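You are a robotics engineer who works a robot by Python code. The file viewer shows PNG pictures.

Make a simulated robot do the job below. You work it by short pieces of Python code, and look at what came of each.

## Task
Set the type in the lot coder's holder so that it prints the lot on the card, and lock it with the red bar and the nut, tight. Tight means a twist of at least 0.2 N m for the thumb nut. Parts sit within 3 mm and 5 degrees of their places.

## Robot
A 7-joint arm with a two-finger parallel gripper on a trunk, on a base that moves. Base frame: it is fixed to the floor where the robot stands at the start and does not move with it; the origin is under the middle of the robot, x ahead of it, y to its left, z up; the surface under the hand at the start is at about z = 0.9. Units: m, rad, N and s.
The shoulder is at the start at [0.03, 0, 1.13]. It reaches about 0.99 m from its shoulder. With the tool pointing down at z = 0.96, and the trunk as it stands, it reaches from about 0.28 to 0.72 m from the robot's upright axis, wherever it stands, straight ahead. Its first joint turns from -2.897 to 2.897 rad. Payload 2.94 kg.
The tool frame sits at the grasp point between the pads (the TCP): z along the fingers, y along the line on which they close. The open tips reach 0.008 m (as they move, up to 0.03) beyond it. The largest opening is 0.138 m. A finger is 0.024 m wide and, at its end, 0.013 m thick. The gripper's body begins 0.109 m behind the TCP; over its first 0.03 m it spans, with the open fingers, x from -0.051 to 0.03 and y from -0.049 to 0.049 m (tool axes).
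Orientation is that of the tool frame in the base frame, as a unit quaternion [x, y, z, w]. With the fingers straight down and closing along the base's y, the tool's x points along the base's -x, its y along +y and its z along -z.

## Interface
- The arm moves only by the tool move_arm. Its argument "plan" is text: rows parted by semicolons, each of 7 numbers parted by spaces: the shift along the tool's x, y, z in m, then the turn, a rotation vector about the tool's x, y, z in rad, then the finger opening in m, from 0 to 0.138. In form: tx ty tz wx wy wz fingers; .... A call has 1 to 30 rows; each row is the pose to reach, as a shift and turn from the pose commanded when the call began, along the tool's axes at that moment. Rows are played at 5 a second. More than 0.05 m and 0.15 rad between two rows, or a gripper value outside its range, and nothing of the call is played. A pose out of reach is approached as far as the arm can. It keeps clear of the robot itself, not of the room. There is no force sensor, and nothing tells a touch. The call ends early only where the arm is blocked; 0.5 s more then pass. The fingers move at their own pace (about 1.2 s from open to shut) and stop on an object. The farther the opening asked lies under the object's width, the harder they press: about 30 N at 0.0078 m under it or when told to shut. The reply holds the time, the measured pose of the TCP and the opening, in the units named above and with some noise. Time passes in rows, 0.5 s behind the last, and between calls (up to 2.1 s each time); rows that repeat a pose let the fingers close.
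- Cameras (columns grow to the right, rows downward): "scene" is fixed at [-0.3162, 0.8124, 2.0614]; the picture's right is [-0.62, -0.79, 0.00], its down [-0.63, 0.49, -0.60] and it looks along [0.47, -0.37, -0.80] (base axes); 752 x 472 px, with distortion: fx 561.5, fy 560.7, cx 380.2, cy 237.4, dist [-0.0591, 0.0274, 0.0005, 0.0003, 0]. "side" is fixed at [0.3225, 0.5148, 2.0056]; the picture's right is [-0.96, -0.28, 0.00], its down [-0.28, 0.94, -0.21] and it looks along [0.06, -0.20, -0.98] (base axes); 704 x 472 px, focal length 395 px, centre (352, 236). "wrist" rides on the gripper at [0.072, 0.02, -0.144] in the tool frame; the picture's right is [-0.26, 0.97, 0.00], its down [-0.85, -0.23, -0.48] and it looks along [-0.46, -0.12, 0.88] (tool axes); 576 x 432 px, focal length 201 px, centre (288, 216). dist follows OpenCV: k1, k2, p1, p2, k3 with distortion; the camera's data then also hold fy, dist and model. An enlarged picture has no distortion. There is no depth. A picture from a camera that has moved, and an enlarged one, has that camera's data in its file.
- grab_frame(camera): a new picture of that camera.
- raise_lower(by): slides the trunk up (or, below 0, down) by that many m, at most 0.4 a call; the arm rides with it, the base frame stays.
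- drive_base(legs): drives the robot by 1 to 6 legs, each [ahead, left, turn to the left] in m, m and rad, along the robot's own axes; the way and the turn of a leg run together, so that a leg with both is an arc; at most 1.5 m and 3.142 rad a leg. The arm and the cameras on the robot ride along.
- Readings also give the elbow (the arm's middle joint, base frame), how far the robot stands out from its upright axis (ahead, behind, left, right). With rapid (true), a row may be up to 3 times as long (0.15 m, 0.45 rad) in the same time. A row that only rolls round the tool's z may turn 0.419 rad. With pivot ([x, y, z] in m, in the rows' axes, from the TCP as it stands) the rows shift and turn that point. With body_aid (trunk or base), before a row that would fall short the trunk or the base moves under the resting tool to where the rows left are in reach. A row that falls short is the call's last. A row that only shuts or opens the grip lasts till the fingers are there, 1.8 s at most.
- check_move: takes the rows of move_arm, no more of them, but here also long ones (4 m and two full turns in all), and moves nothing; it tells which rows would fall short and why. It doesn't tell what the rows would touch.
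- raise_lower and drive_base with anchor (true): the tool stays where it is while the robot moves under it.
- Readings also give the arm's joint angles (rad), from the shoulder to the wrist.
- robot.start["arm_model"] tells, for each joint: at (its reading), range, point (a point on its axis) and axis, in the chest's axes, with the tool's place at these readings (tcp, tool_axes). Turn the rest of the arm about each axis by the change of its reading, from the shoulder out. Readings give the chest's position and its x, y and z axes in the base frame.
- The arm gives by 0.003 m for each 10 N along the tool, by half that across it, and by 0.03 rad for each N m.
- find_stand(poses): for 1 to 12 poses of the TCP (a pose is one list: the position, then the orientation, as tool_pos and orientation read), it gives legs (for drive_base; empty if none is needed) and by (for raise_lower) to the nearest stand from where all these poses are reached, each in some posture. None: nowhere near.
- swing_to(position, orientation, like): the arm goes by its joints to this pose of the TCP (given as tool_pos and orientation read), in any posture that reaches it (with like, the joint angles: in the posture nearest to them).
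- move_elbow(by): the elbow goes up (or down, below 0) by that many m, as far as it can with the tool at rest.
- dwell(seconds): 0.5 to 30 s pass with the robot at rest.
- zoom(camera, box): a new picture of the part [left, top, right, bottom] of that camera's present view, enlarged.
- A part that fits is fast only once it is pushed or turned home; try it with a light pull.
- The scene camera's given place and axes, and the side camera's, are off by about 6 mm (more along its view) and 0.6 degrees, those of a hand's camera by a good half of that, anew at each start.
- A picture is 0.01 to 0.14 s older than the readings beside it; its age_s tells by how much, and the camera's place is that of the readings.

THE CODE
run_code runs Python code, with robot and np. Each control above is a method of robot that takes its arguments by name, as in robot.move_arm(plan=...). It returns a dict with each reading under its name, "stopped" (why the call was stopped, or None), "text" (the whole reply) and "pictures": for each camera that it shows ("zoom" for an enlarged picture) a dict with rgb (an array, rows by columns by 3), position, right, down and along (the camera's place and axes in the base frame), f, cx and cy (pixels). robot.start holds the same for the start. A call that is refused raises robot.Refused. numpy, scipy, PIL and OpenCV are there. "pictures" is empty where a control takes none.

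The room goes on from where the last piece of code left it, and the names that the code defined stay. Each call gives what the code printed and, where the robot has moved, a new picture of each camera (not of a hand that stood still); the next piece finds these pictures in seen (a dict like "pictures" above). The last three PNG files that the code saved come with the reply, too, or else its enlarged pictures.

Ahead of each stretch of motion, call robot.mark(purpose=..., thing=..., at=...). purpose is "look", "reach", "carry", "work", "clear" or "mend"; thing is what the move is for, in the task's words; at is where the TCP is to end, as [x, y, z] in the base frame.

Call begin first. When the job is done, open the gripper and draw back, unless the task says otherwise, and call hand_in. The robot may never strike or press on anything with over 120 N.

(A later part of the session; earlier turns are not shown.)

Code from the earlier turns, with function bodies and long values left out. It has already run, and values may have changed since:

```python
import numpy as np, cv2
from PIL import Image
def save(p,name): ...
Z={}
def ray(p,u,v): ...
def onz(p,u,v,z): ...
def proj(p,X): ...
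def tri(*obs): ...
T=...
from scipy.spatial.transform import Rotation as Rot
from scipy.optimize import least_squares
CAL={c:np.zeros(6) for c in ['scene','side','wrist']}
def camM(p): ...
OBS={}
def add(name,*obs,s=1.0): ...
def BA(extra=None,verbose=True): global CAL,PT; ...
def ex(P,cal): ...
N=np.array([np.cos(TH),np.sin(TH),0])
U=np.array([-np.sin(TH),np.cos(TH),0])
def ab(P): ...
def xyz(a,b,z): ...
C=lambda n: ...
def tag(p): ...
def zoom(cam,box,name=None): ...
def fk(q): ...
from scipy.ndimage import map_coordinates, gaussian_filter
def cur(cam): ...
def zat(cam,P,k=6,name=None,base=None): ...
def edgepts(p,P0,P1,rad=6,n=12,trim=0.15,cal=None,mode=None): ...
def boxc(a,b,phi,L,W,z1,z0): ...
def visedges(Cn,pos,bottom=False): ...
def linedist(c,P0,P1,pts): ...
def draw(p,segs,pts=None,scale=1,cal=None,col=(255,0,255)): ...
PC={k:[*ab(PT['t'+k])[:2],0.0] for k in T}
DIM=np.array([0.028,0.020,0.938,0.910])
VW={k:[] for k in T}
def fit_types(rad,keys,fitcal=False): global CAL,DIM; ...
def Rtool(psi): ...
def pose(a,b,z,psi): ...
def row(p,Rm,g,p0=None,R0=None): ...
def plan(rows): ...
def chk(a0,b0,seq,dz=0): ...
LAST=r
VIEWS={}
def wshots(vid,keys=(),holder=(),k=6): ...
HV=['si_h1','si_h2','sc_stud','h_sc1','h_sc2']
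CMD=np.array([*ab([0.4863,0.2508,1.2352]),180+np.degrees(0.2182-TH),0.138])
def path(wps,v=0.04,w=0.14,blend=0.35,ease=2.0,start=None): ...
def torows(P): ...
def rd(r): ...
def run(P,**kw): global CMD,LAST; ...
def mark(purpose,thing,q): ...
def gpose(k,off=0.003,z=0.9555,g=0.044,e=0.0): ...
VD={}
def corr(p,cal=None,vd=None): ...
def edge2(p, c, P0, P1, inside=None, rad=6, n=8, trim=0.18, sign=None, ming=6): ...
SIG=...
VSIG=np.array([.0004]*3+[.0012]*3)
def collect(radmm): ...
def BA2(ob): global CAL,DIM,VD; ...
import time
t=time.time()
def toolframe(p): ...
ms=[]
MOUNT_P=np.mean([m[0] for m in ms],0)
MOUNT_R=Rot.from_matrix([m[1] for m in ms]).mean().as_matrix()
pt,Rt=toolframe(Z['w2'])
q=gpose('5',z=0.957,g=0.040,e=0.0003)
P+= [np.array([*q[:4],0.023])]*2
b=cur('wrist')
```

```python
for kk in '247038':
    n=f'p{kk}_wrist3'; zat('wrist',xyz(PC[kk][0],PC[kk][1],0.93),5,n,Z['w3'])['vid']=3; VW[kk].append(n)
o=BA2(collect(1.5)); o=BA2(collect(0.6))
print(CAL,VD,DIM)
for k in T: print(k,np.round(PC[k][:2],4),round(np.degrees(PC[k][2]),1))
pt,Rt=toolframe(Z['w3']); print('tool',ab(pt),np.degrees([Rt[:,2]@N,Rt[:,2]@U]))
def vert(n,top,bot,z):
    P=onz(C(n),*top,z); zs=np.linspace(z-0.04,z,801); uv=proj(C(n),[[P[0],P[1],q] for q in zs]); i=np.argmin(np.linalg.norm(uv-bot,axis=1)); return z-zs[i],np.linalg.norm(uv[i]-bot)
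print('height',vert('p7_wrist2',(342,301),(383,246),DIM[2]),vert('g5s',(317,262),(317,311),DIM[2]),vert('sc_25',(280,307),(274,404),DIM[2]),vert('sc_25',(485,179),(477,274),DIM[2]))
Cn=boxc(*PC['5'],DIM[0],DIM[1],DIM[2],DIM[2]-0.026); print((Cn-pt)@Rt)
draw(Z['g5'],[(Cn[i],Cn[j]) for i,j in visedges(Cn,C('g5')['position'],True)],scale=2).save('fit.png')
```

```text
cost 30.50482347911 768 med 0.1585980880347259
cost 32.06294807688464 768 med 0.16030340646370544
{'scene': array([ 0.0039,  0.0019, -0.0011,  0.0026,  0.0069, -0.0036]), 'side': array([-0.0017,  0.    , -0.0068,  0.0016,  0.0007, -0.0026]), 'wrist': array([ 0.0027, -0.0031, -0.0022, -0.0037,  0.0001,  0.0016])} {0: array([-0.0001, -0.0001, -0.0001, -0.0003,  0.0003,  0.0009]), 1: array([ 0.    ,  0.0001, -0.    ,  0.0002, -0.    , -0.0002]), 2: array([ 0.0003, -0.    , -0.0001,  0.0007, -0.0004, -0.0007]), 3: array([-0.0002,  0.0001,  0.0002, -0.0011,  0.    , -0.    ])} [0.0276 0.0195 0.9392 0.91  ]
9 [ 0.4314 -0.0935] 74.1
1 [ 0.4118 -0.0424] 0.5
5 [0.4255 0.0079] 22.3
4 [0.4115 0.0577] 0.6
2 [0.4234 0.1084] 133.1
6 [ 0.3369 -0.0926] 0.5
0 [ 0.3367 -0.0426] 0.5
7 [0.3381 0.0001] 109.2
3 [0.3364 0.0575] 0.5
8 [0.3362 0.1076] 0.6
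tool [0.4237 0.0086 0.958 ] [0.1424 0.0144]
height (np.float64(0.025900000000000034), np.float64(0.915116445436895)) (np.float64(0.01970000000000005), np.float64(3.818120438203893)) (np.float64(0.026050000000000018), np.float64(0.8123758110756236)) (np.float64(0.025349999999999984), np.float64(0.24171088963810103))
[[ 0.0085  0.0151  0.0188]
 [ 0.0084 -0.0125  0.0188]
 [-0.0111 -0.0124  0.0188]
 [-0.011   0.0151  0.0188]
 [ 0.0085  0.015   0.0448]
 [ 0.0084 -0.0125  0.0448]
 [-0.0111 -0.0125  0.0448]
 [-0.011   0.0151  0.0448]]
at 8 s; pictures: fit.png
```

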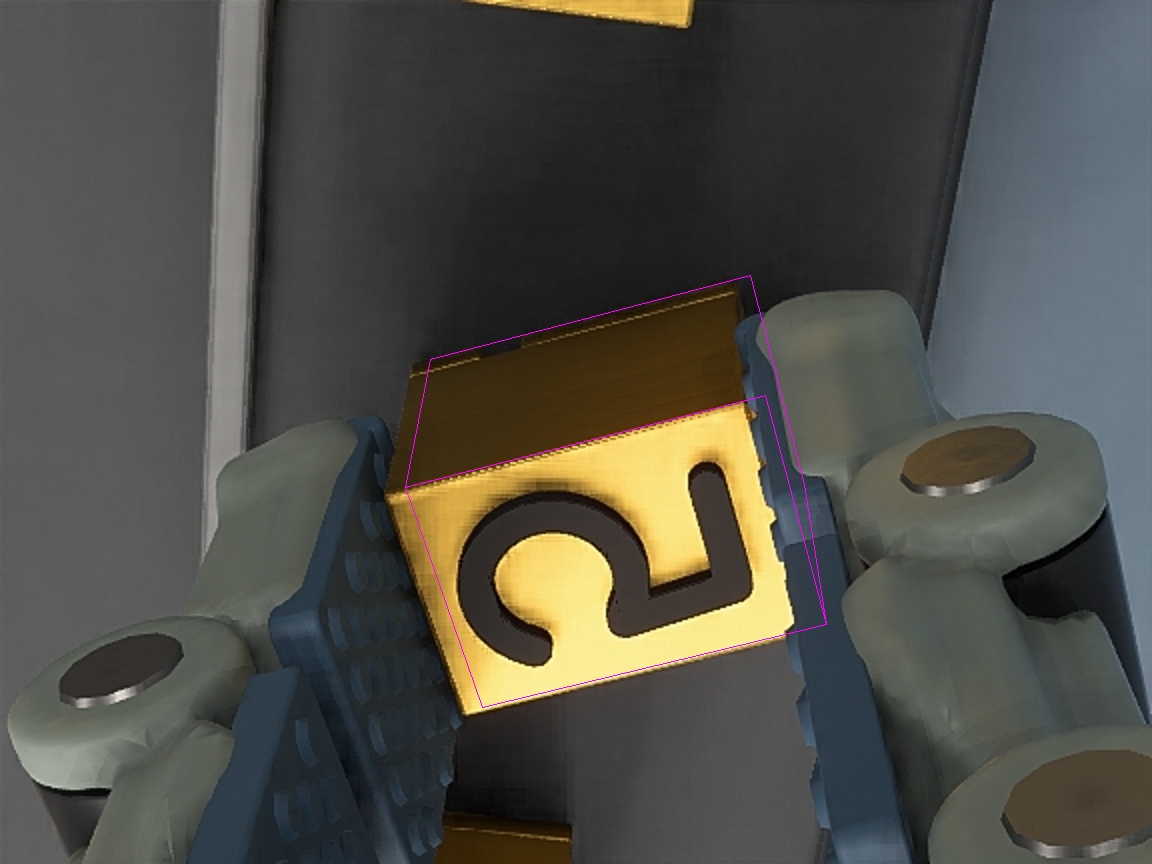

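```python
DIM[3]=DIM[2]-0.026
HP=dict(a=0.3737,b=0.3350,th=np.radians(0.4),zr=0.9432,wi=0.0146,wo=0.0218,be=0.0958,zl=0.957,wl=0.014,bl=-0.0575,zrib=0.9328,r0=-0.0070,r1=-0.0048,bre=0.079,zf=0.931)
def hx(u,v,z,H=None):
    H=H or HP; c,s=np.cos(H['th']),np.sin(H['th'])
    return xyz(H['a']+c*u-s*v,H['b']+s*u+c*v,z)
def tohold(P,H=None):
    H=H or HP; q=ab(P); c,s=np.cos(H['th']),np.sin(H['th']); da,db=q[0]-H['a'],q[1]-H['b']
    return np.array([c*da+s*db,-s*da+c*db,q[2]])
def hedges(H=None,v0=0.004):
    H=H or HP; h=lambda *x:hx(*x,H); E={}
    for sg,nm in ((1,'B'),(-1,'F')):
        E['in'+nm]=(h(sg*H['wi'],v0,H['zr']),h(sg*H['wi'],H['be'],H['zr']),h(sg*0.018,0.05,H['zr']))
        E['out'+nm]=(h(sg*H['wo'],v0,H['zr']),h(sg*H['wo'],H['be'],H['zr']),h(sg*0.018,0.05,H['zr']))
        E['end'+nm]=(h(sg*H['wi'],H['be'],H['zr']),h(sg*H['wo'],H['be'],H['zr']),h(sg*0.018,0.05,H['zr']))
        E['lot'+nm]=(h(sg*H['wl'],H['bl'],H['zl']),h(sg*H['wl'],0,H['zl']),h(0,-0.03,H['zl']))
    E['lotL']=(h(H['wl'],0,H['zl']),h(-H['wl'],0,H['zl']),h(0,-0.03,H['zl']))
    E['lotR']=(h(H['wl'],H['bl'],H['zl']),h(-H['wl'],H['bl'],H['zl']),h(0,-0.03,H['zl']))
    m=(H['r0']+H['r1'])/2
    E['rib0']=(h(H['r0'],v0,H['zrib']),h(H['r0'],H['bre'],H['zrib']),h(m,0.04,H['zrib']))
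    E['rib1']=(h(H['r1'],v0,H['zrib']),h(H['r1'],H['bre'],H['zrib']),h(m,0.04,H['zrib']))
    E['ribE']=(h(H['r0'],H['bre'],H['zrib']),h(H['r1'],H['bre'],H['zrib']),h(m,0.04,H['zrib']))
    return E
def hcollect(views,radmm,only=None,v0=0.004):
    ob=[]; E=hedges(v0=v0)
    for n in views:
        c=C(n); rad=max(2.5,radmm*1e-3*c['f']/((hx(0,0.03,0.94)-c['position'])@c['along']))
        for k,(P0,P1,I) in E.items():
            if only and k not in only: continue
            pts=edge2(Z[n],c,P0,P1,I,rad=rad,n=14 if np.linalg.norm(P1-P0)>0.04 else 5,trim=0.08 if np.linalg.norm(P1-P0)>0.04 else 0.25,ming=3)
            if len(pts)>2: ob.append((n,k,np.array(pts)))
    return ob
def hfit(ob,keys):
    def res(x):
        H={**HP,**dict(zip(keys,x))}; E=hedges(H); cc={n:C(n) for n in {o[0] for o in ob}}
        return np.concatenate([linedist(cc[n],E[k][0],E[k][1],pts) for n,k,pts in ob])
    o=least_squares(res,[HP[k] for k in keys],loss='soft_l1',f_scale=0.5,x_scale=1e-3); HP.update(zip(keys,map(float,o.x)))
    print('med',np.median(abs(o.fun)),{k:round(v,4) for k,v in HP.items()})
ks=[k for k in HP if k!='zf']
ob=hcollect(HV,1.5); hfit(ob,ks); ob=hcollect(HV,0.8); hfit(ob,ks)
ims=[]
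for n in ['si_h1','h_sc1','h0_wrist1','h1_wrist1']:
    im=draw(Z[n],[e[:2] for e in hedges().values()],np.concatenate([o[2] for o in ob if o[0]==n])); ims.append(np.array(im.crop((0,0,700,460))))
save(np.vstack([np.hstack(ims[:2]),np.hstack(ims[2:])]),'fit.png')
print('stud',tohold(PT['stud']))
```

```text
med 0.3455622931297684 {'a': 0.3738, 'b': 0.3348, 'th': 0.0043, 'zr': 0.9433, 'wi': 0.015, 'wo': 0.0213, 'be': 0.0958, 'zl': 0.9575, 'wl': 0.0139, 'bl': -0.0562, 'zrib': 0.9336, 'r0': -0.0069, 'r1': -0.005, 'bre': 0.0797, 'zf': 0.931}
med 0.3446136022311781 {'a': 0.3738, 'b': 0.3348, 'th': 0.0039, 'zr': 0.9431, 'wi': 0.015, 'wo': 0.0213, 'be': 0.0957, 'zl': 0.9575, 'wl': 0.0139, 'bl': -0.0562, 'zrib': 0.9336, 'r0': -0.0069, 'r1': -0.005, 'bre': 0.0797, 'zf': 0.931}
stud [0.0004 0.1205 0.9523]
at 8 s; pictures: fit.png
```

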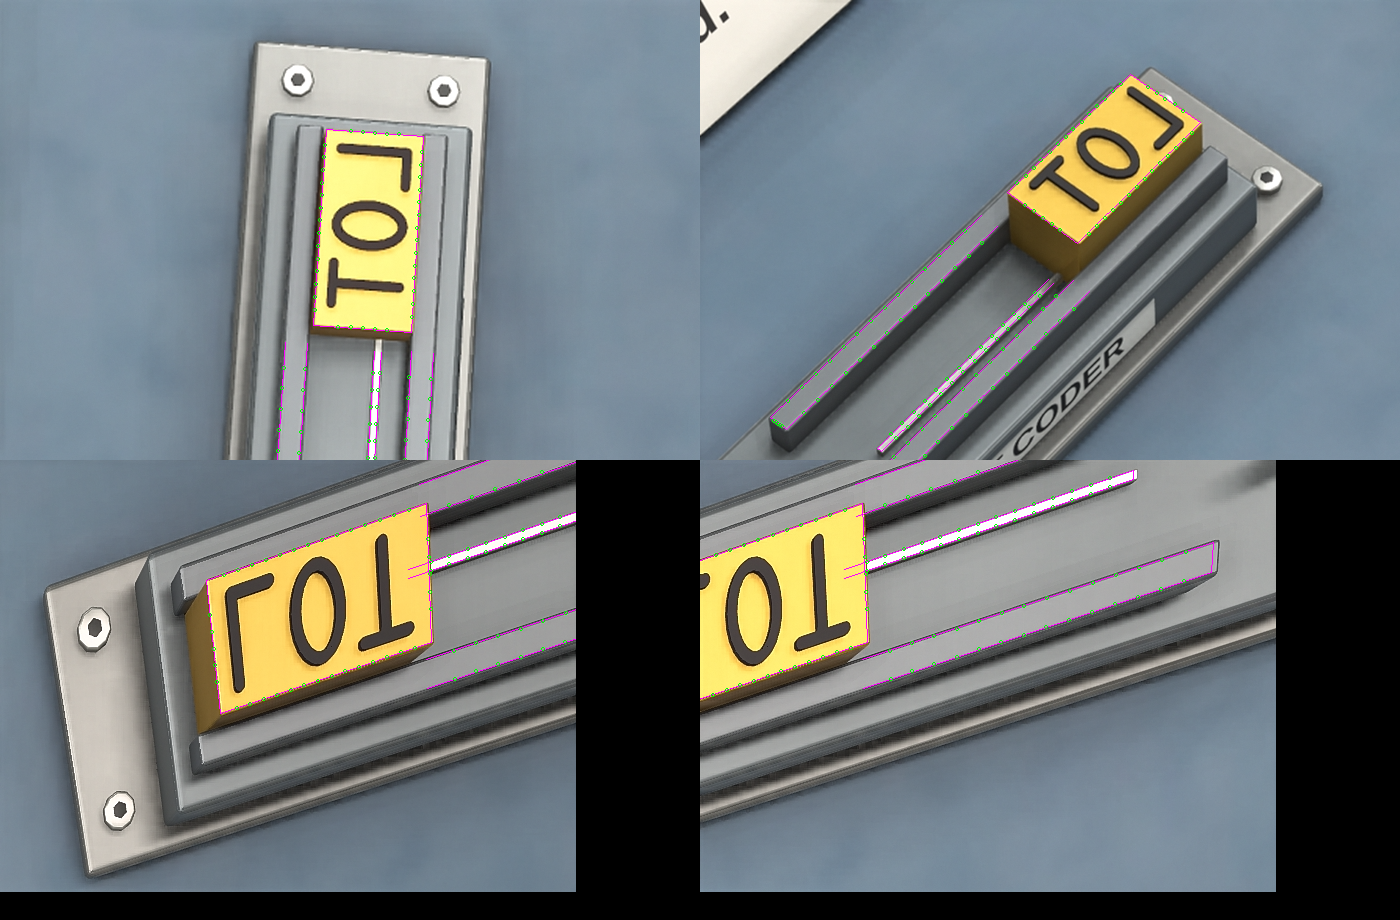

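```python
def hpose(u,v,z,dpsi=0,g=0.023):
    return [*ab(hx(u,v,z)),90+np.degrees(HP['th'])+dpsi,g]
q=hpose(0,0.0175,0.993)
P=path([[CMD[0],CMD[1],1.03,CMD[3],0.023],[q[0],q[1]+0.003,1.035,q[3],0.023],q],v=0.04,blend=0.5)
for p in P: print(p)
print(robot.check_move(plan=plan(torows(P)))['text'])
```

```text
[  0.4244   0.0109   0.9729 112.2754   0.023 ]
[  0.4241   0.013    1.0089 112.1399   0.023 ]
[  0.4202   0.0395   1.0299 110.4414   0.023 ]
[  0.4149   0.0753   1.0309 108.1481   0.023 ]
[  0.4096   0.1112   1.0315 105.8533   0.023 ]
[  0.4044   0.147    1.032  103.5584   0.023 ]
[  0.3991   0.1828   1.0325 101.2636   0.023 ]
[ 0.3938  0.2187  1.033  98.9688  0.023 ]
[ 0.3886  0.2545  1.0335 96.6739  0.023 ]
[ 0.3833  0.2904  1.0341 94.3791  0.023 ]
[ 0.378   0.3262  1.0346 92.0843  0.023 ]
[ 0.3739  0.3535  1.0208 90.2717  0.023 ]
[ 0.3737  0.3528  0.9999 90.2233  0.023 ]
[ 0.3737  0.3523  0.993  90.2233  0.023 ]
every row is in reach
at 8 s; pictures: scene, wrist, side
```

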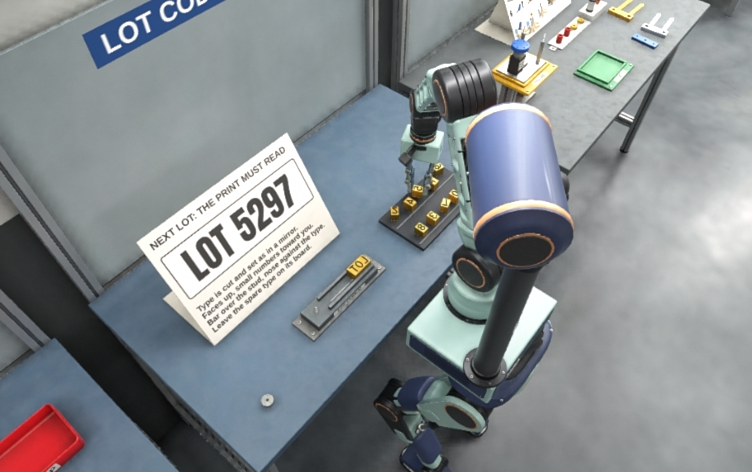

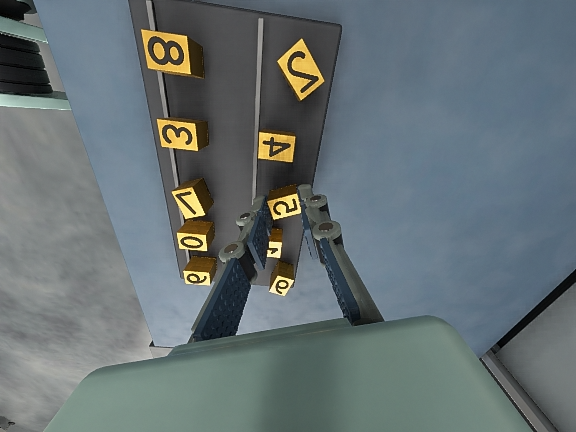

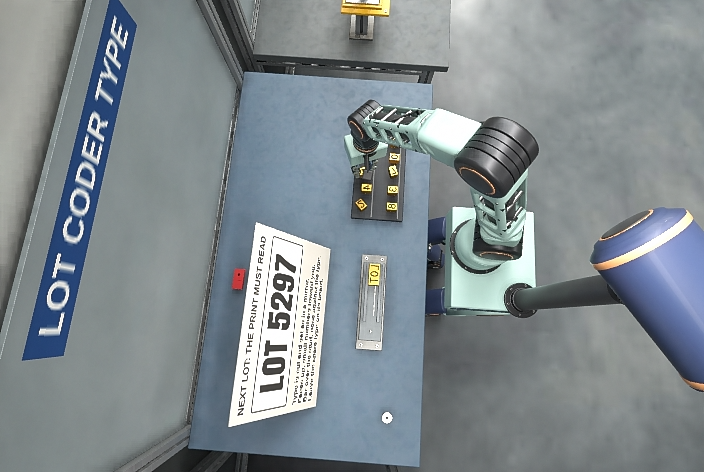

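```python
def carry_to(q,zc=1.035,g=None):
    g=q[4]
    top=[q[0],q[1]+0.005,1.018,q[3],g]
    P=path([[CMD[0],CMD[1],zc-0.003,CMD[3],g],[q[0],q[1]+0.004,zc,q[3],g],top],v=0.04,blend=0.9)
    P+=path([q],v=0.012,ease=1.0,start=top)
    return P
P=carry_to(q); print(np.array(P)[-8:])
mark('carry','type 5',hpose(0,0.0113,0.976))
run(P)
def hshots(vid,vs=(0.02,0.07,0.12)):
    b=cur('wrist'); b['vid']=vid; Z[f'w{vid}']=b; VIEWS[vid]=LAST; ns=[]
    for i,v in enumerate(vs):
        n=f'h{i}_wrist{vid}'; zat('wrist',hx(0,v,0.94),4,n,b)['vid']=vid; ns.append(n)
    zoom('wrist',[235,160,331,232],f'g{vid}')['vid']=vid
    return ns
ns=hshots(4)
```

```text
[[ 0.3813  0.305   1.0346 93.4983  0.023 ]
 [ 0.376   0.3407  1.0349 91.2206  0.023 ]
 [ 0.3737  0.3568  1.0252 90.2233  0.023 ]
 [ 0.3737  0.3573  1.018  90.2233  0.023 ]
 [ 0.3737  0.3559  1.0113 90.2233  0.023 ]
 [ 0.3737  0.3544  1.0036 90.2233  0.023 ]
 [ 0.3737  0.3529  0.9959 90.2233  0.023 ]
 [ 0.3737  0.3523  0.993  90.2233  0.023 ]]
t 11.5 rows 17 cmd [ 0.3737  0.3523  0.993  90.2233  0.023 ] meas [ 0.3734  0.351   0.9948 90.0368  0.0278] tilt [-0.02 -0.16] stopped None
  q [-0.421, -0.014, 0.049, 2.372, 0.0, 0.784, 2.044] elbow [0.1323 0.2269 1.4904] chest z 1.1294
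at 11 s; pictures: scene, wrist, side, 125_zoom.png, 126_zoom.png, 127_zoom.png
```

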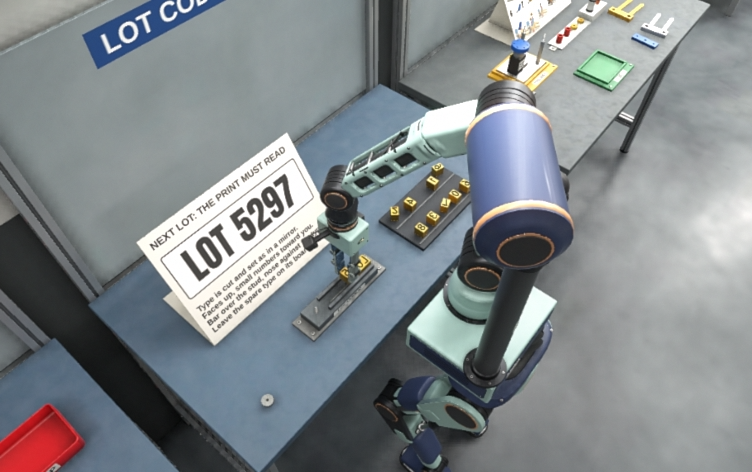

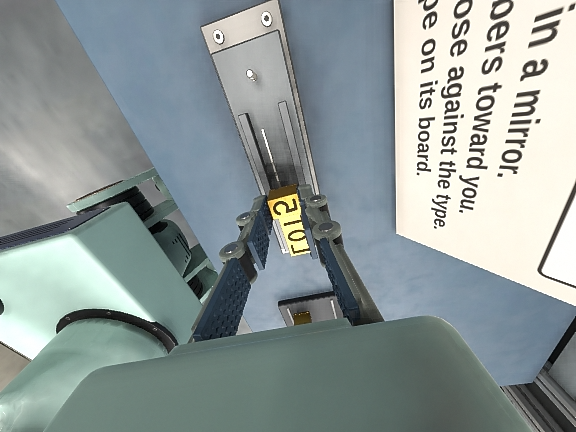

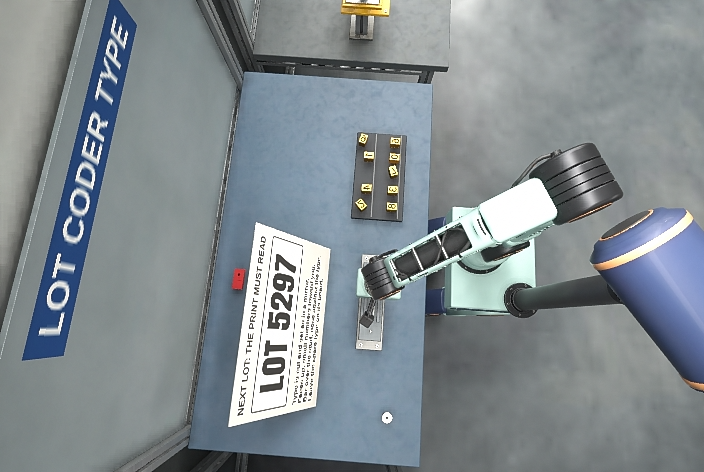

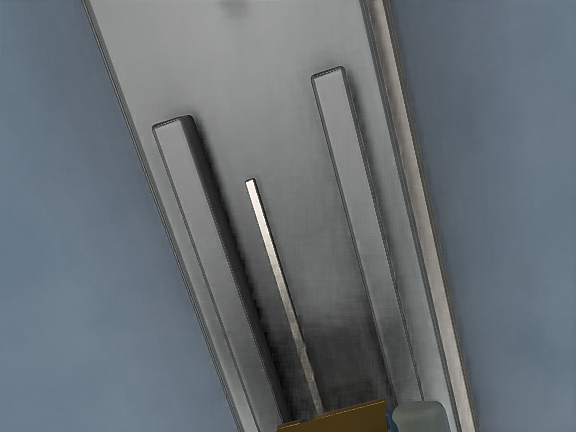

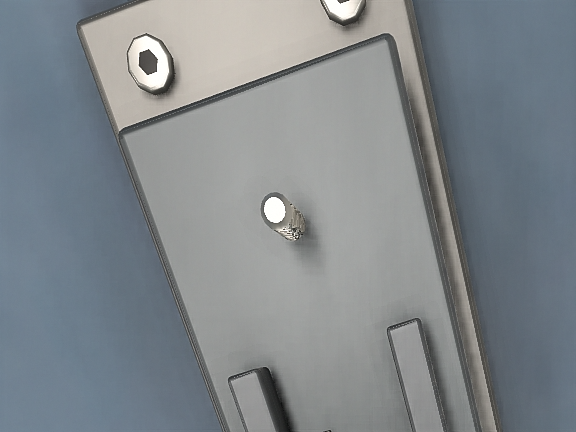

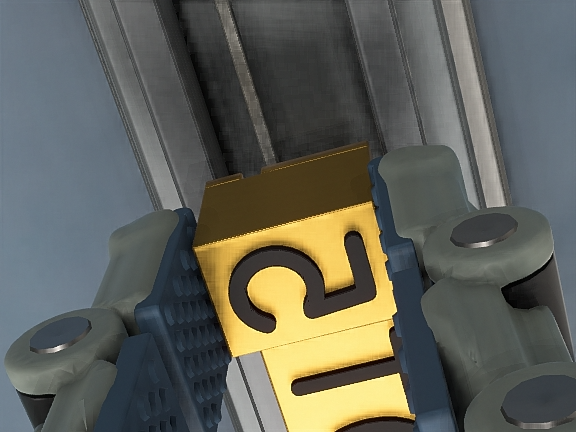

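```python
def vfit(vid,ob,pts=(),wt=0.5):
    def res(x):
        vd={**VD,vid:x}; E=hedges(); cc={}
        def cam(n):
            if n not in cc: cc[n]=corr(Z[n],None,vd)
            return cc[n]
        r=[]
        for n,k,pp in ob:
            d=linedist(cam(n),E[k][0],E[k][1],pp); r.append(wt*np.sign(d)*np.sqrt(2*0.36*(np.sqrt(1+d*d/0.36)-1)))
        for n,X,uv in pts: r.append((proj(cam(n),X)[0]-uv)/1.5)
        return np.concatenate(r+[x/VSIG])
    o=least_squares(res,VD.get(vid,np.zeros(6)),x_scale=1e-3); VD[vid]=o.x; print('view',vid,o.x,'med',np.median(abs(o.fun)))
def held_corners(x,pt,Rt):
    Rl=Rot.from_rotvec([x[5],x[4],x[3]]).as_matrix(); L,W=0.0277,0.0197
    c=np.array([[i*W/2,j*L/2,k] for k in (0,0.026) for i,j in [(1,1),(1,-1),(-1,-1),(-1,1)]])
    return pt+(c@Rl.T+x[:3])@Rt.T
def heldfit(vid,x0,rads=(1.5,0.6),extra=()):
    n=f'g{vid}'; pt,Rt=toolframe(Z[n]); c=C(n); x=np.array(x0,float)
    for rad in rads:
        Cn=held_corners(x,pt,Rt); ce=Cn[:4].mean(0); ob=[]
        for i,j in [(0,1),(1,2),(2,3)]:
            pts=edge2(Z[n],c,Cn[i],Cn[j],ce,rad=rad*7,n=8,ming=10)
            if len(pts)>3: ob.append((i,j,np.array(pts)))
        def res(y):
            Cn=held_corners(y,pt,Rt)
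            return np.concatenate([linedist(c,Cn[i],Cn[j],p) for i,j,p in ob]+[(proj(c,Cn[i])[0]-uv)/1.0 for i,uv in extra]+[[(y[2]-x0[2])/0.0005,y[4]/0.01,y[5]/0.005,y[3]/0.02]])
        o=least_squares(res,x,loss='soft_l1',x_scale=1e-3); x=o.x
    Cn=held_corners(x,pt,Rt); H=np.array([tohold(P) for P in Cn]); e=H[0]+H[3]-H[1]-H[2]
    print('in hand',x,'edges',[o_[:2] for o_ in ob]); print('top c',H[:4].mean(0),'bottom c',H[4:].mean(0),'yaw',np.degrees(np.arctan2(e[1],e[0])),'tool',tohold(pt))
    return x,Cn
ns=['h0_wrist4','h1_wrist4','h2_wrist4','g4']
only=['inB','inF','outB','outF','endB','endF','rib0','rib1','ribE']
pp=[('h2_wrist4',PT['stud'],(274,209)),('h2_wrist4',PT['scrLF'],(149,62))]
vfit(4,hcollect(ns,1.2,only,v0=0.035),pp); ob=hcollect(ns,0.6,only,v0=0.035); vfit(4,ob,pp)
XH,Cn=heldfit(4,[-0.0013,-0.0002,0.0188,0,0,0],extra=[(0,(376,202)),(1,(193,247)),(2,(233,357))])
BE=[(0,1),(1,2),(2,3),(3,0),(0,4),(1,5),(4,5)]
segs=[e[:2] for e in hedges(v0=0.03).values()]+[(Cn[i],Cn[j]) for i,j in BE]
zat('scene',hx(0,0.02,0.955),10,'s4')
a=np.array(draw(Z['g4'],segs,scale=2)); save(a,'fit.png')
draw(Z['h1_wrist4'],segs,np.concatenate([o[2] for o in ob if o[0]=='h1_wrist4']),scale=2).save('fit2.png')
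draw(Z['s4'],segs+[(Cn[5],Cn[6]),(Cn[2],Cn[6])],scale=2).save('fit3.png')
```

```text
view 4 [ 0.0005  0.0005 -0.0002  0.0005 -0.001  -0.0002] med 0.08675289469186656
view 4 [ 0.0006  0.0006 -0.0001  0.0004 -0.001  -0.0003] med 0.20699780436187615
in hand [-0.0014 -0.0001  0.0189 -0.0033  0.0207  0.0011] edges [(0, 1), (1, 2), (2, 3)]
top c [-0.0014  0.015   0.9748] bottom c [-0.0013  0.0156  0.9488] yaw 0.051395251502313166 tool [-0.0014  0.0164  0.9937]
at 11 s; pictures: fit.png, fit2.png, fit3.png
```

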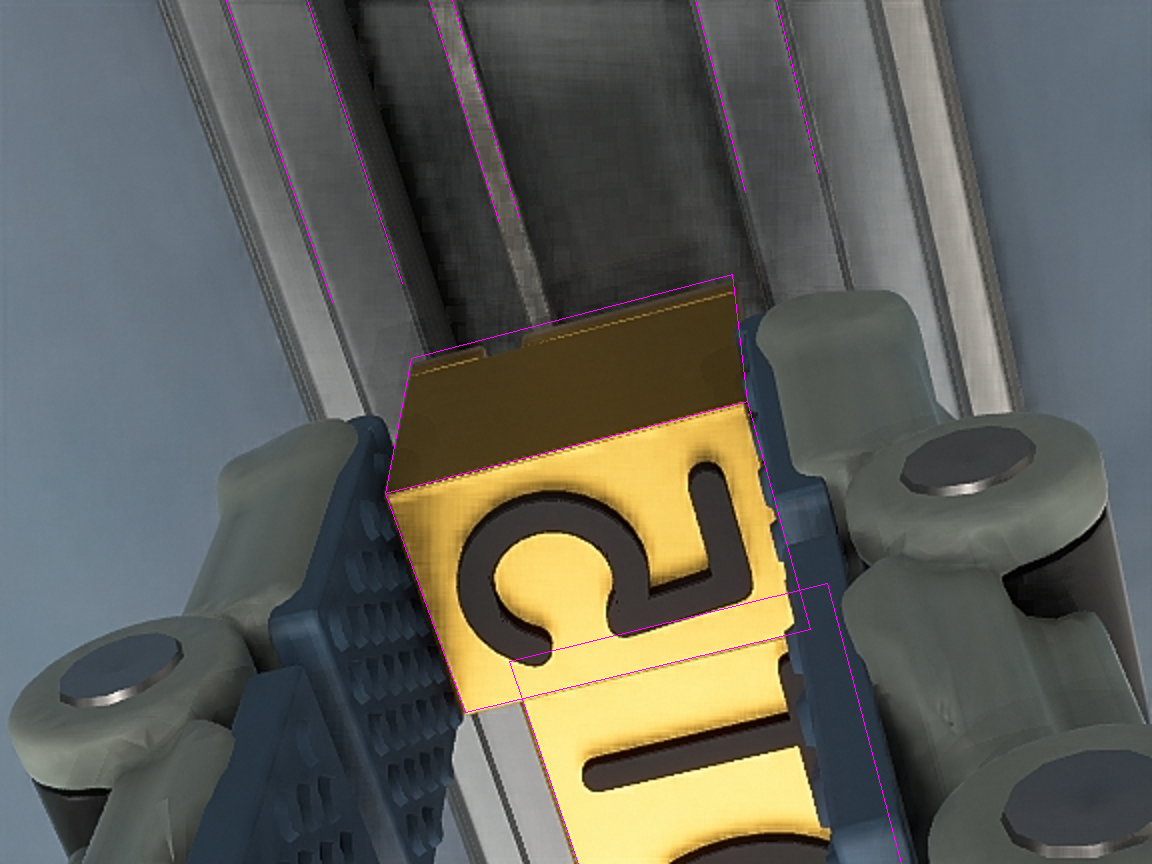

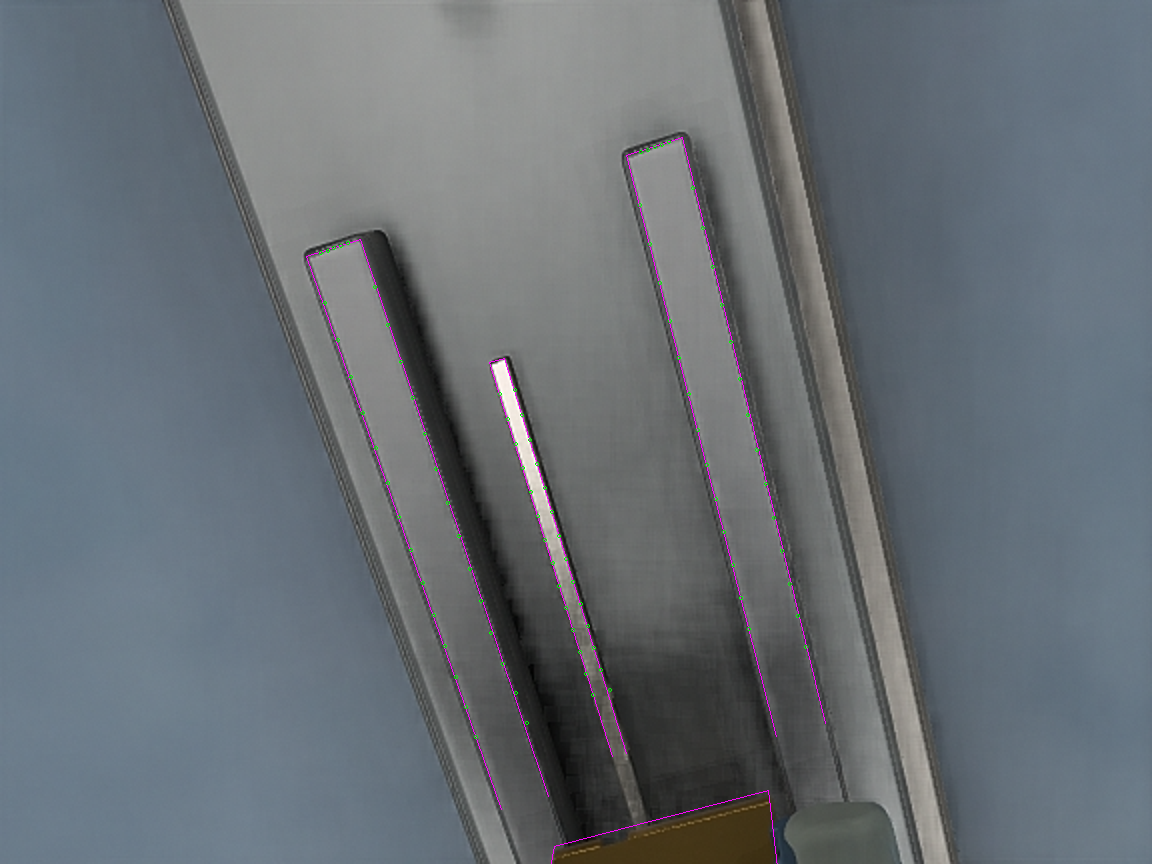

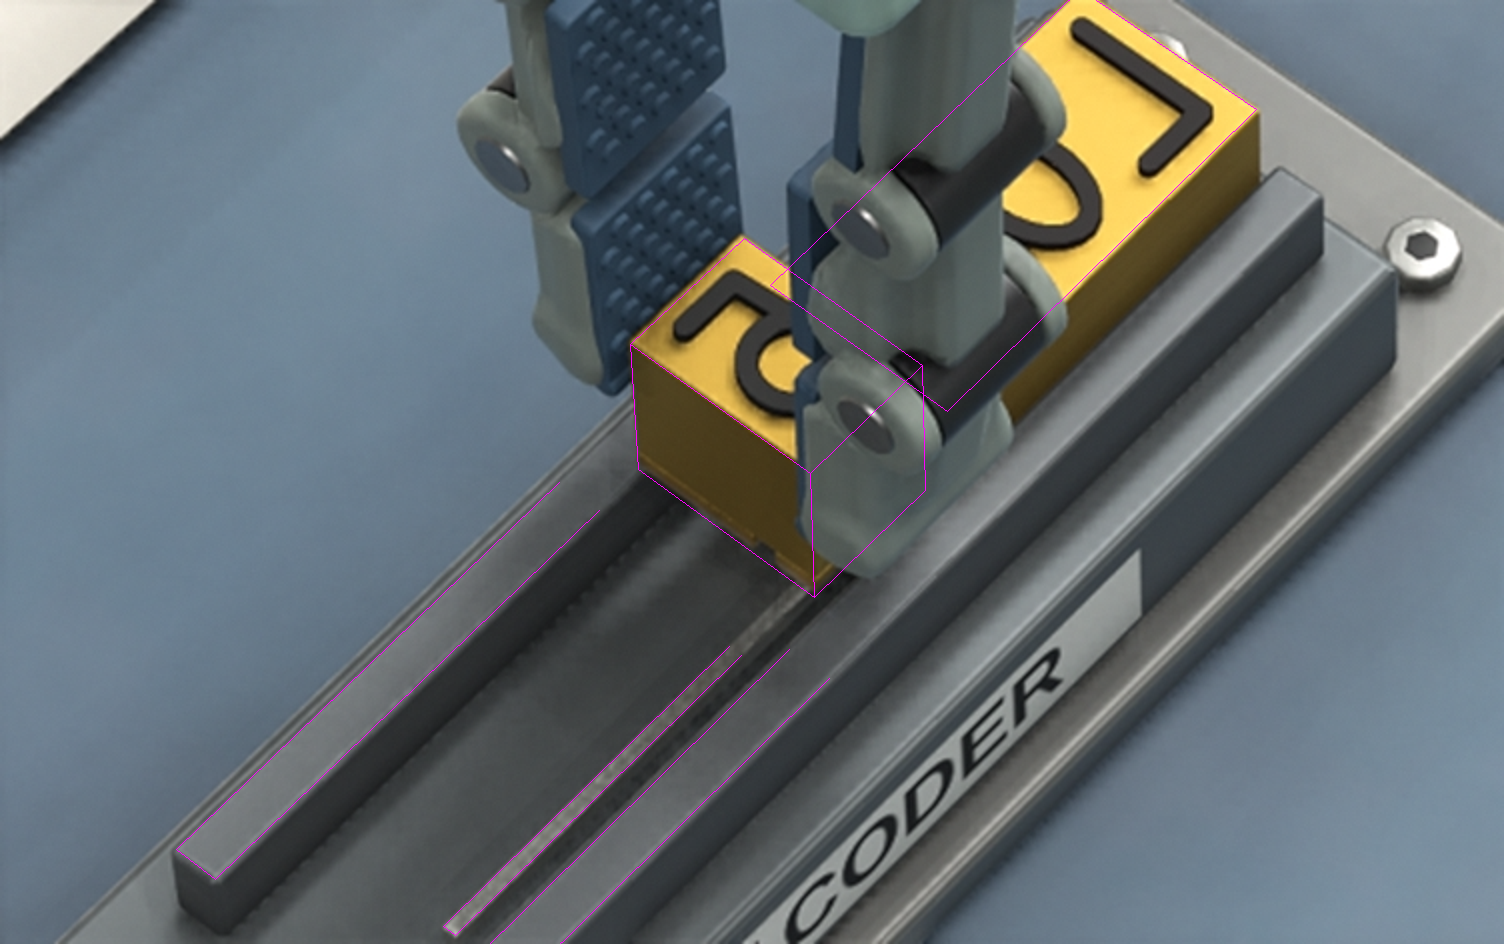

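```python
def rel(du=0,dv=0,dz=0,dpsi=0,g=None,base=None):
    q=np.array(CMD if base is None else base,float); c,s=np.cos(HP['th']),np.sin(HP['th'])
    q[0]+=c*du-s*dv; q[1]+=s*du+c*dv; q[2]+=dz; q[3]+=dpsi
    if g is not None: q[4]=g
    return q
VID=4
def measure(x0,v0,vs=(0.02,0.07,0.12),held=True,show=False):
    global VID,XH
    VID+=1; ns=hshots(VID,vs)+[f'g{VID}']
    VD[VID]=np.zeros(6)
    vfit(VID,hcollect(ns,1.6,only,v0=v0)); vfit(VID,hcollect(ns,0.6,only,v0=v0))
    segs=[e[:2] for e in hedges(v0=v0).values()]; H=None
    if held:
        XH,Cn=heldfit(VID,x0); segs+=[(Cn[i],Cn[j]) for i,j in BE]; H=np.array([tohold(P) for P in Cn])
    else: print('tool',tohold(toolframe(Z[ns[0]])[0]))
    s=zat('scene',hx(0,v0-0.015,0.95),10,f's{VID}')
    im=Image.new('RGB',(1328,472)); im.paste(draw(Z[f'g{VID}'],segs),(0,0)); im.paste(draw(s,segs),(576,0)); im.save('fit.png')
    return H
run([rel(0.0009,-0.0003,-0.002),rel(0.00135,-0.0005,-0.004)])
H=measure(XH,0.035)
```

```text
t 12.4 rows 2 cmd [ 0.3751  0.3518  0.989  90.2233  0.023 ] meas [ 0.3741  0.3495  0.9901 90.1979  0.0278] tilt [-0.02 -0.16] stopped None
  q [-0.417, 0.0, 0.047, 2.372, -0.002, 0.77, 2.04] elbow [0.1349 0.227  1.4898] chest z 1.1294
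view 5 [-0.0004  0.0006  0.0003  0.0009  0.0008 -0.    ] med 0.1992197546682587
view 5 [-0.0004  0.0006  0.0003  0.0009  0.0008 -0.0001] med 0.20441726227370996
in hand [-0.0016 -0.0002  0.0192 -0.0079  0.0143  0.0005] edges [(0, 1), (1, 2), (2, 3)]
top c [0.0005 0.0144 0.97  ] bottom c [0.0005 0.0148 0.944 ] yaw 0.2576648790352197 tool [0.0007 0.0159 0.9893]
at 12 s; pictures: scene, wrist, side, fit.png
```

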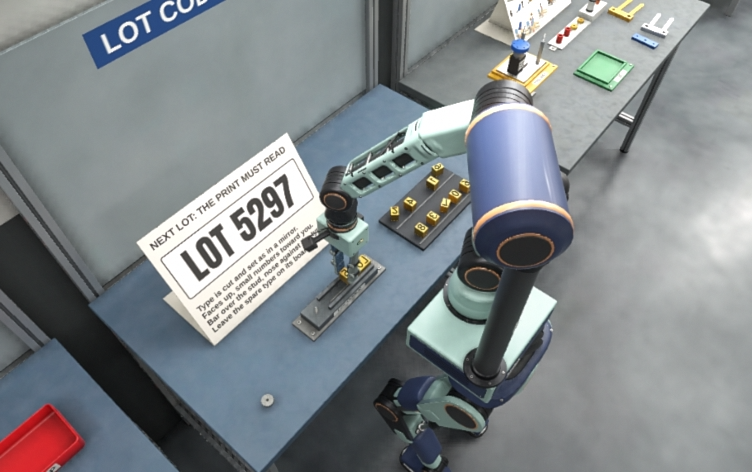

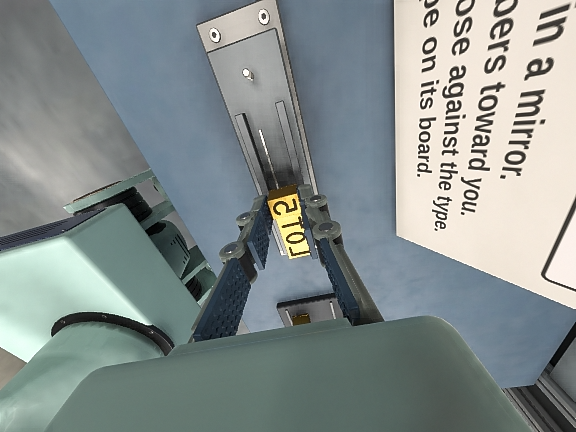

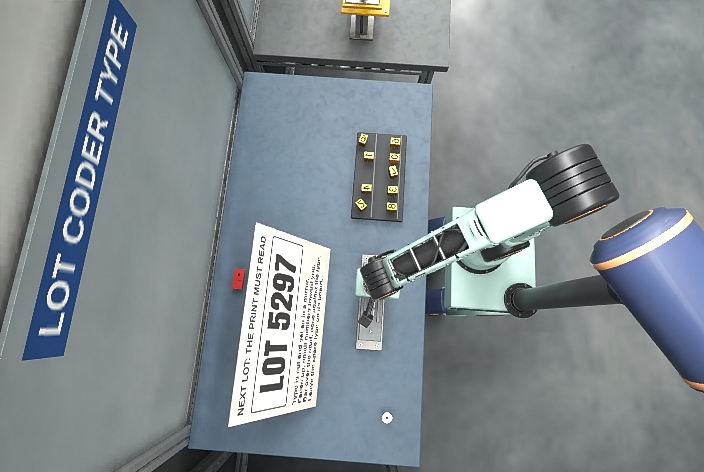

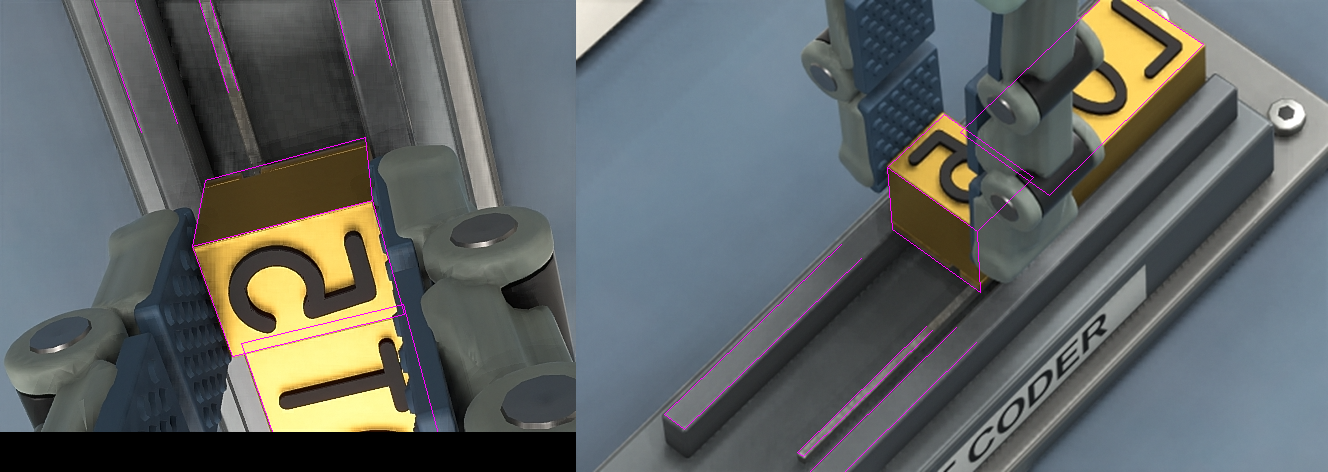

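```python
P=[rel(-0.0004,0,-0.0003),rel(-0.0004,0,-0.003),rel(-0.0004,-0.0005,-0.007),rel(-0.0004,-0.0015,-0.0105),rel(-0.0004,-0.003,-0.012),rel(-0.0004,-0.0045,-0.0122),rel(-0.0004,-0.005,-0.0127)]
run(P)
H=measure(XH,0.032)
```

```text
t 13.8 rows 7 cmd [ 0.3747  0.3468  0.9763 90.2233  0.023 ] meas [ 0.374   0.3471  0.9773 90.0367  0.0278] tilt [0. 0.] stopped None
  q [-0.41, 0.023, 0.042, 2.393, 0.002, 0.724, 2.026] elbow [0.1454 0.2324 1.4882] chest z 1.1294
view 6 [-0.0004  0.0004 -0.0001  0.0007  0.0007  0.0003] med 0.17308862117103796
view 6 [-0.0004  0.0004 -0.0001  0.0007  0.0007  0.0004] med 0.1902847117530754
in hand [-0.0016 -0.0002  0.0192 -0.006  -0.0011  0.0002] edges [(0, 1), (1, 2), (2, 3)]
top c [0.0002 0.0109 0.9581] bottom c [0.0002 0.011  0.9321] yaw 0.06323336345963876 tool [0.0004 0.0125 0.9773]
at 14 s; pictures: scene, wrist, side, fit.png
```

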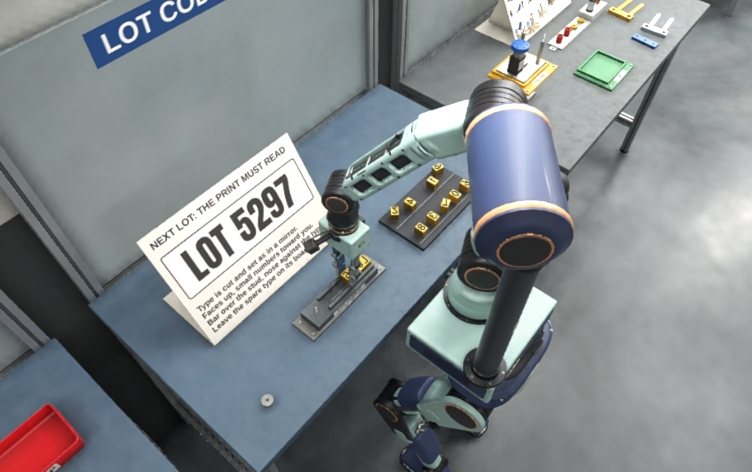

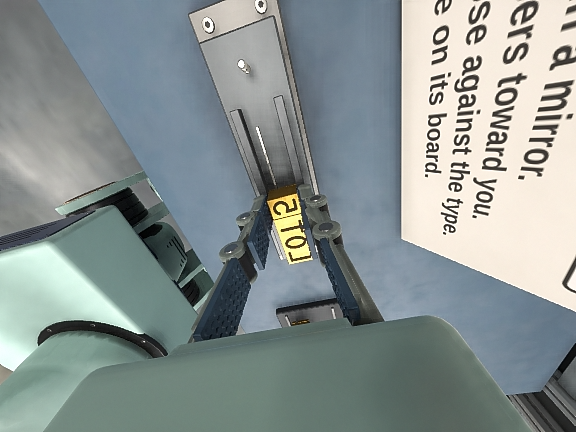

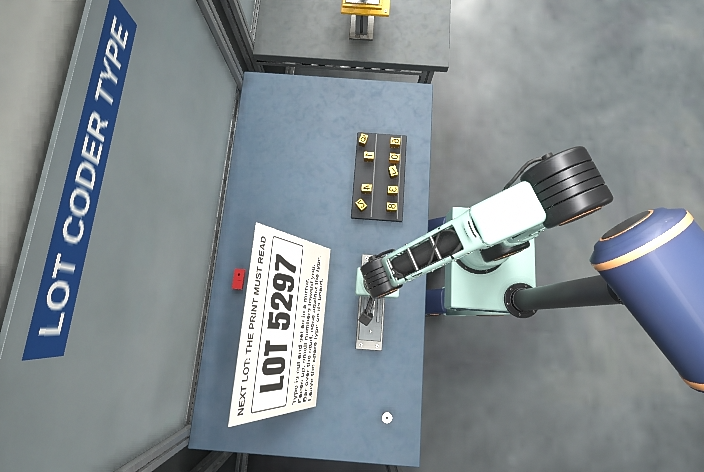

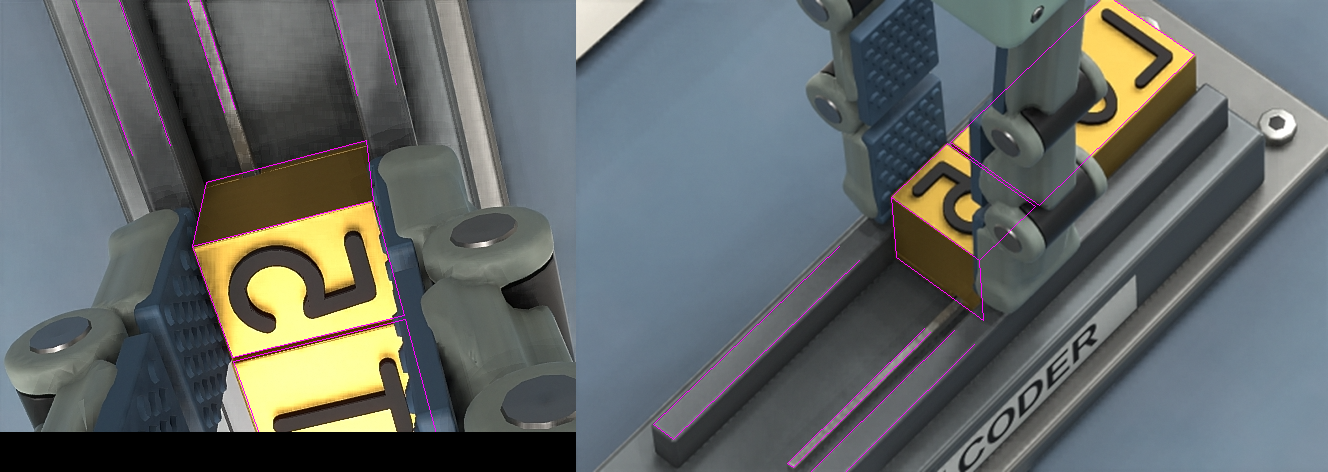

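```python
def release(dv=-0.001,dz=-0.0006):
    return [rel(0,dv,dz),rel(0,dv,dz),rel(0,dv,dz,g=0.038)]
def to_piece(k,off=0.004,g=0.044,zh=0.984,e=0.0,w=0.14):
    q=gpose(k,off=off,z=zh,g=g,e=e)
    P=path([[CMD[0],CMD[1],1.015,CMD[3],g],[q[0],q[1],1.02,q[3],g],q],v=0.04,w=w,blend=0.6)
    return P
run(release())
mark('reach','type 2',gpose('2'))
P=to_piece('2',w=0.25)
try: run(P)
except robot.Refused as e:
    print('refused',e); run(to_piece('2'))
def boardmeasure(k,others):
    global VID
    VID+=1; wshots(VID,k+others,k=5); VD[VID]=np.zeros(6)
    for radmm in (1.8,0.6):
        ob=[]
        for kk in k+others:
            n=f'p{kk}_wrist{VID}'; Cn=boxc(*PC[kk],*DIM); ce=Cn[:4].mean(0); c=C(n); rad=max(2.5,radmm*1e-3*c['f']/((ce-c['position'])@c['along']))
            for i in range(4):
                pts=edge2(Z[n],c,Cn[i],Cn[(i+1)%4],ce,rad=rad,n=6,ming=12)
                if len(pts)>3: ob.append((n,Cn[i],Cn[(i+1)%4],np.array(pts)))
        def res(x):
            cc={n:corr(Z[n],None,{VID:x}) for n in {o[0] for o in ob}}
            d=np.concatenate([linedist(cc[n],P0,P1,pp) for n,P0,P1,pp in ob])
            return np.concatenate([0.5*np.sign(d)*np.sqrt(2*0.36*(np.sqrt(1+d*d/0.36)-1)),x/VSIG])
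        o=least_squares(res,VD[VID],x_scale=1e-3); VD[VID]=o.x
    pt,Rt=toolframe(Z[f'w{VID}']); act=np.array([*ab(pt),np.degrees(np.arctan2(Rt[:,0]@U,Rt[:,0]@N))%360])
    print('view',o.x,'med',np.median(abs(o.fun)),'actual',act,'actual-cmd',act-CMD[:4])
    Cn=boxc(*PC[k],*DIM); draw(Z[f'p{k}_wrist{VID}'],[(Cn[i],Cn[(i+1)%4]) for i in range(4)]).save('fit.png')
    return act-CMD[:4]
ERR=boardmeasure('2','483')
```

```text
t 14.8 rows 3 cmd [ 0.3747  0.3458  0.9757 90.2233  0.038 ] meas [ 0.3754  0.3471  0.9767 89.9476  0.0377] tilt [ 0.16 -0.02] stopped None
  q [-0.41, 0.026, 0.042, 2.393, -0.003, 0.719, 2.033] elbow [0.1436 0.233  1.4913] chest z 1.1294
refused row 2 steps farther than a row can; nothing moved
t 19.8 rows 20 cmd [  0.4205   0.1056   0.984  223.1201   0.044 ] meas [  0.4206   0.1051   0.9842 223.2412   0.0436] tilt [-0.08 -0.14] stopped None
  q [-0.106, 0.099, -0.466, 2.288, 0.063, 0.768, -1.152] elbow [0.1765 0.2052 1.4842] chest z 1.1294
view [ 0.0002 -0.0006  0.0002 -0.001  -0.0005 -0.    ] med 0.11867536726665298 actual [  0.4193   0.1037   0.9838 223.2421] actual-cmd [-0.0011 -0.0019 -0.0002  0.122 ]
at 20 s; pictures: scene, wrist, side, fit.png
```

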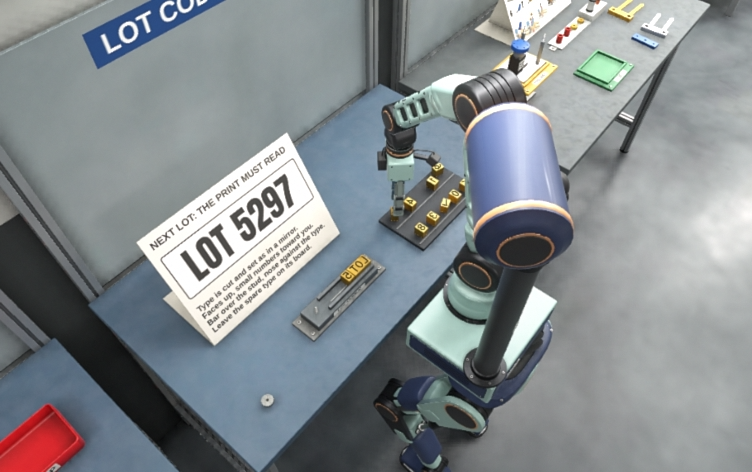

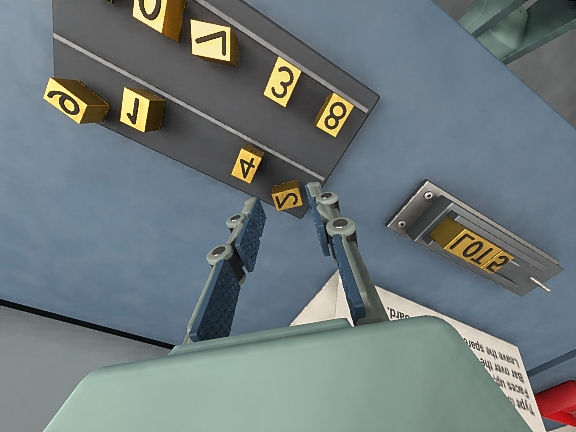

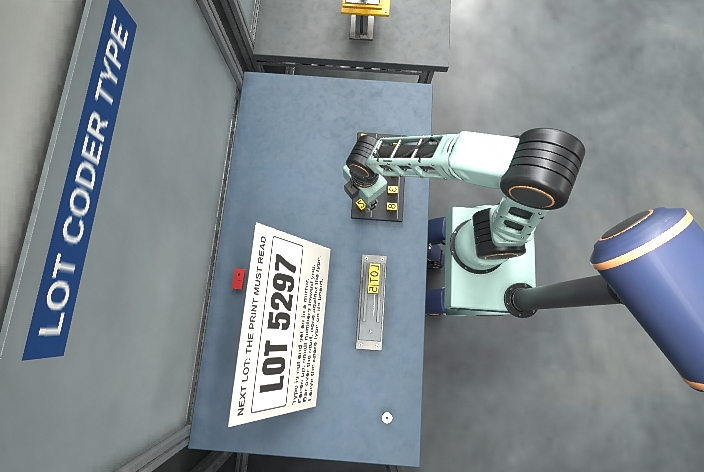

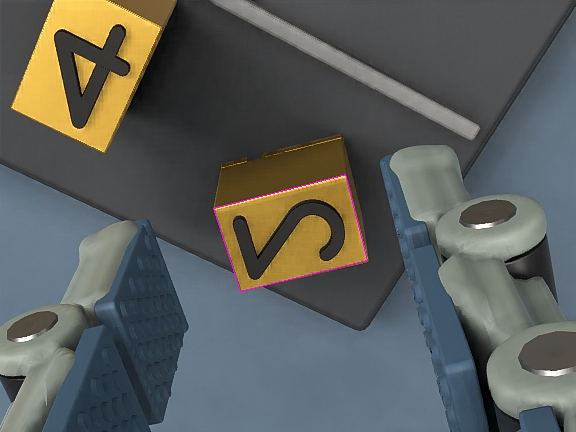

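```python
def grasp(k,off=0.0035,g=0.040,e=0.0002,z=0.9575):
    q=np.array(gpose(k,off=off,z=z,g=g,e=e)); q[:2]-=ERR[:2]; q[3]-=ERR[3]
    P=path([[q[0],q[1],0.974,q[3],g],q],v=0.013)
    P+= [np.array([*q[:4],0.023])]*2
    return run(P)
r=grasp('2')
assert 0.026<r['opening']<0.0295
mark('carry','type 2',hpose(0,0.0335,0.976))
run(carry_to(hpose(0.0009,0.039,0.9905)))
H=measure([-0.0035,-0.0002,0.019,0,0,0],0.055,vs=(0.04,0.08,0.12))
```

```text
t 21.8 rows 7 cmd [  0.4218   0.108    0.9575 222.998    0.023 ] meas [  0.4213   0.1078   0.9603 222.8839   0.0283] tilt [-0.22 -0.06] stopped None
  q [-0.194, 0.173, -0.559, 2.311, 0.141, 0.691, -1.21] elbow [0.1968 0.2136 1.4825] chest z 1.1294
t 26.9 rows 24 cmd [ 0.3746  0.3738  0.9905 90.2233  0.023 ] meas [ 0.3764  0.3739  0.992  90.1978  0.0283] tilt [ 0.07 -0.09] stopped None
  q [-0.45, 0.03, 0.079, 2.337, -0.002, 0.775, 2.101] elbow [0.1446 0.2365 1.4924] chest z 1.1294
view 8 [-0.0003  0.0005 -0.0002  0.0009  0.0005 -0.0001] med 0.20903090948358743
view 8 [-0.0003  0.0006 -0.0001  0.001   0.0005  0.    ] med 0.19040176953027366
in hand [-0.0036 -0.      0.0193 -0.0075  0.0116  0.0007] edges [(0, 1), (1, 2), (2, 3)]
top c [0.0016 0.0357 0.9713] bottom c [0.0015 0.0361 0.9453] yaw 0.34227616025679564 tool [0.0016 0.0392 0.9907]
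at 27 s; pictures: scene, wrist, side, fit.png
```

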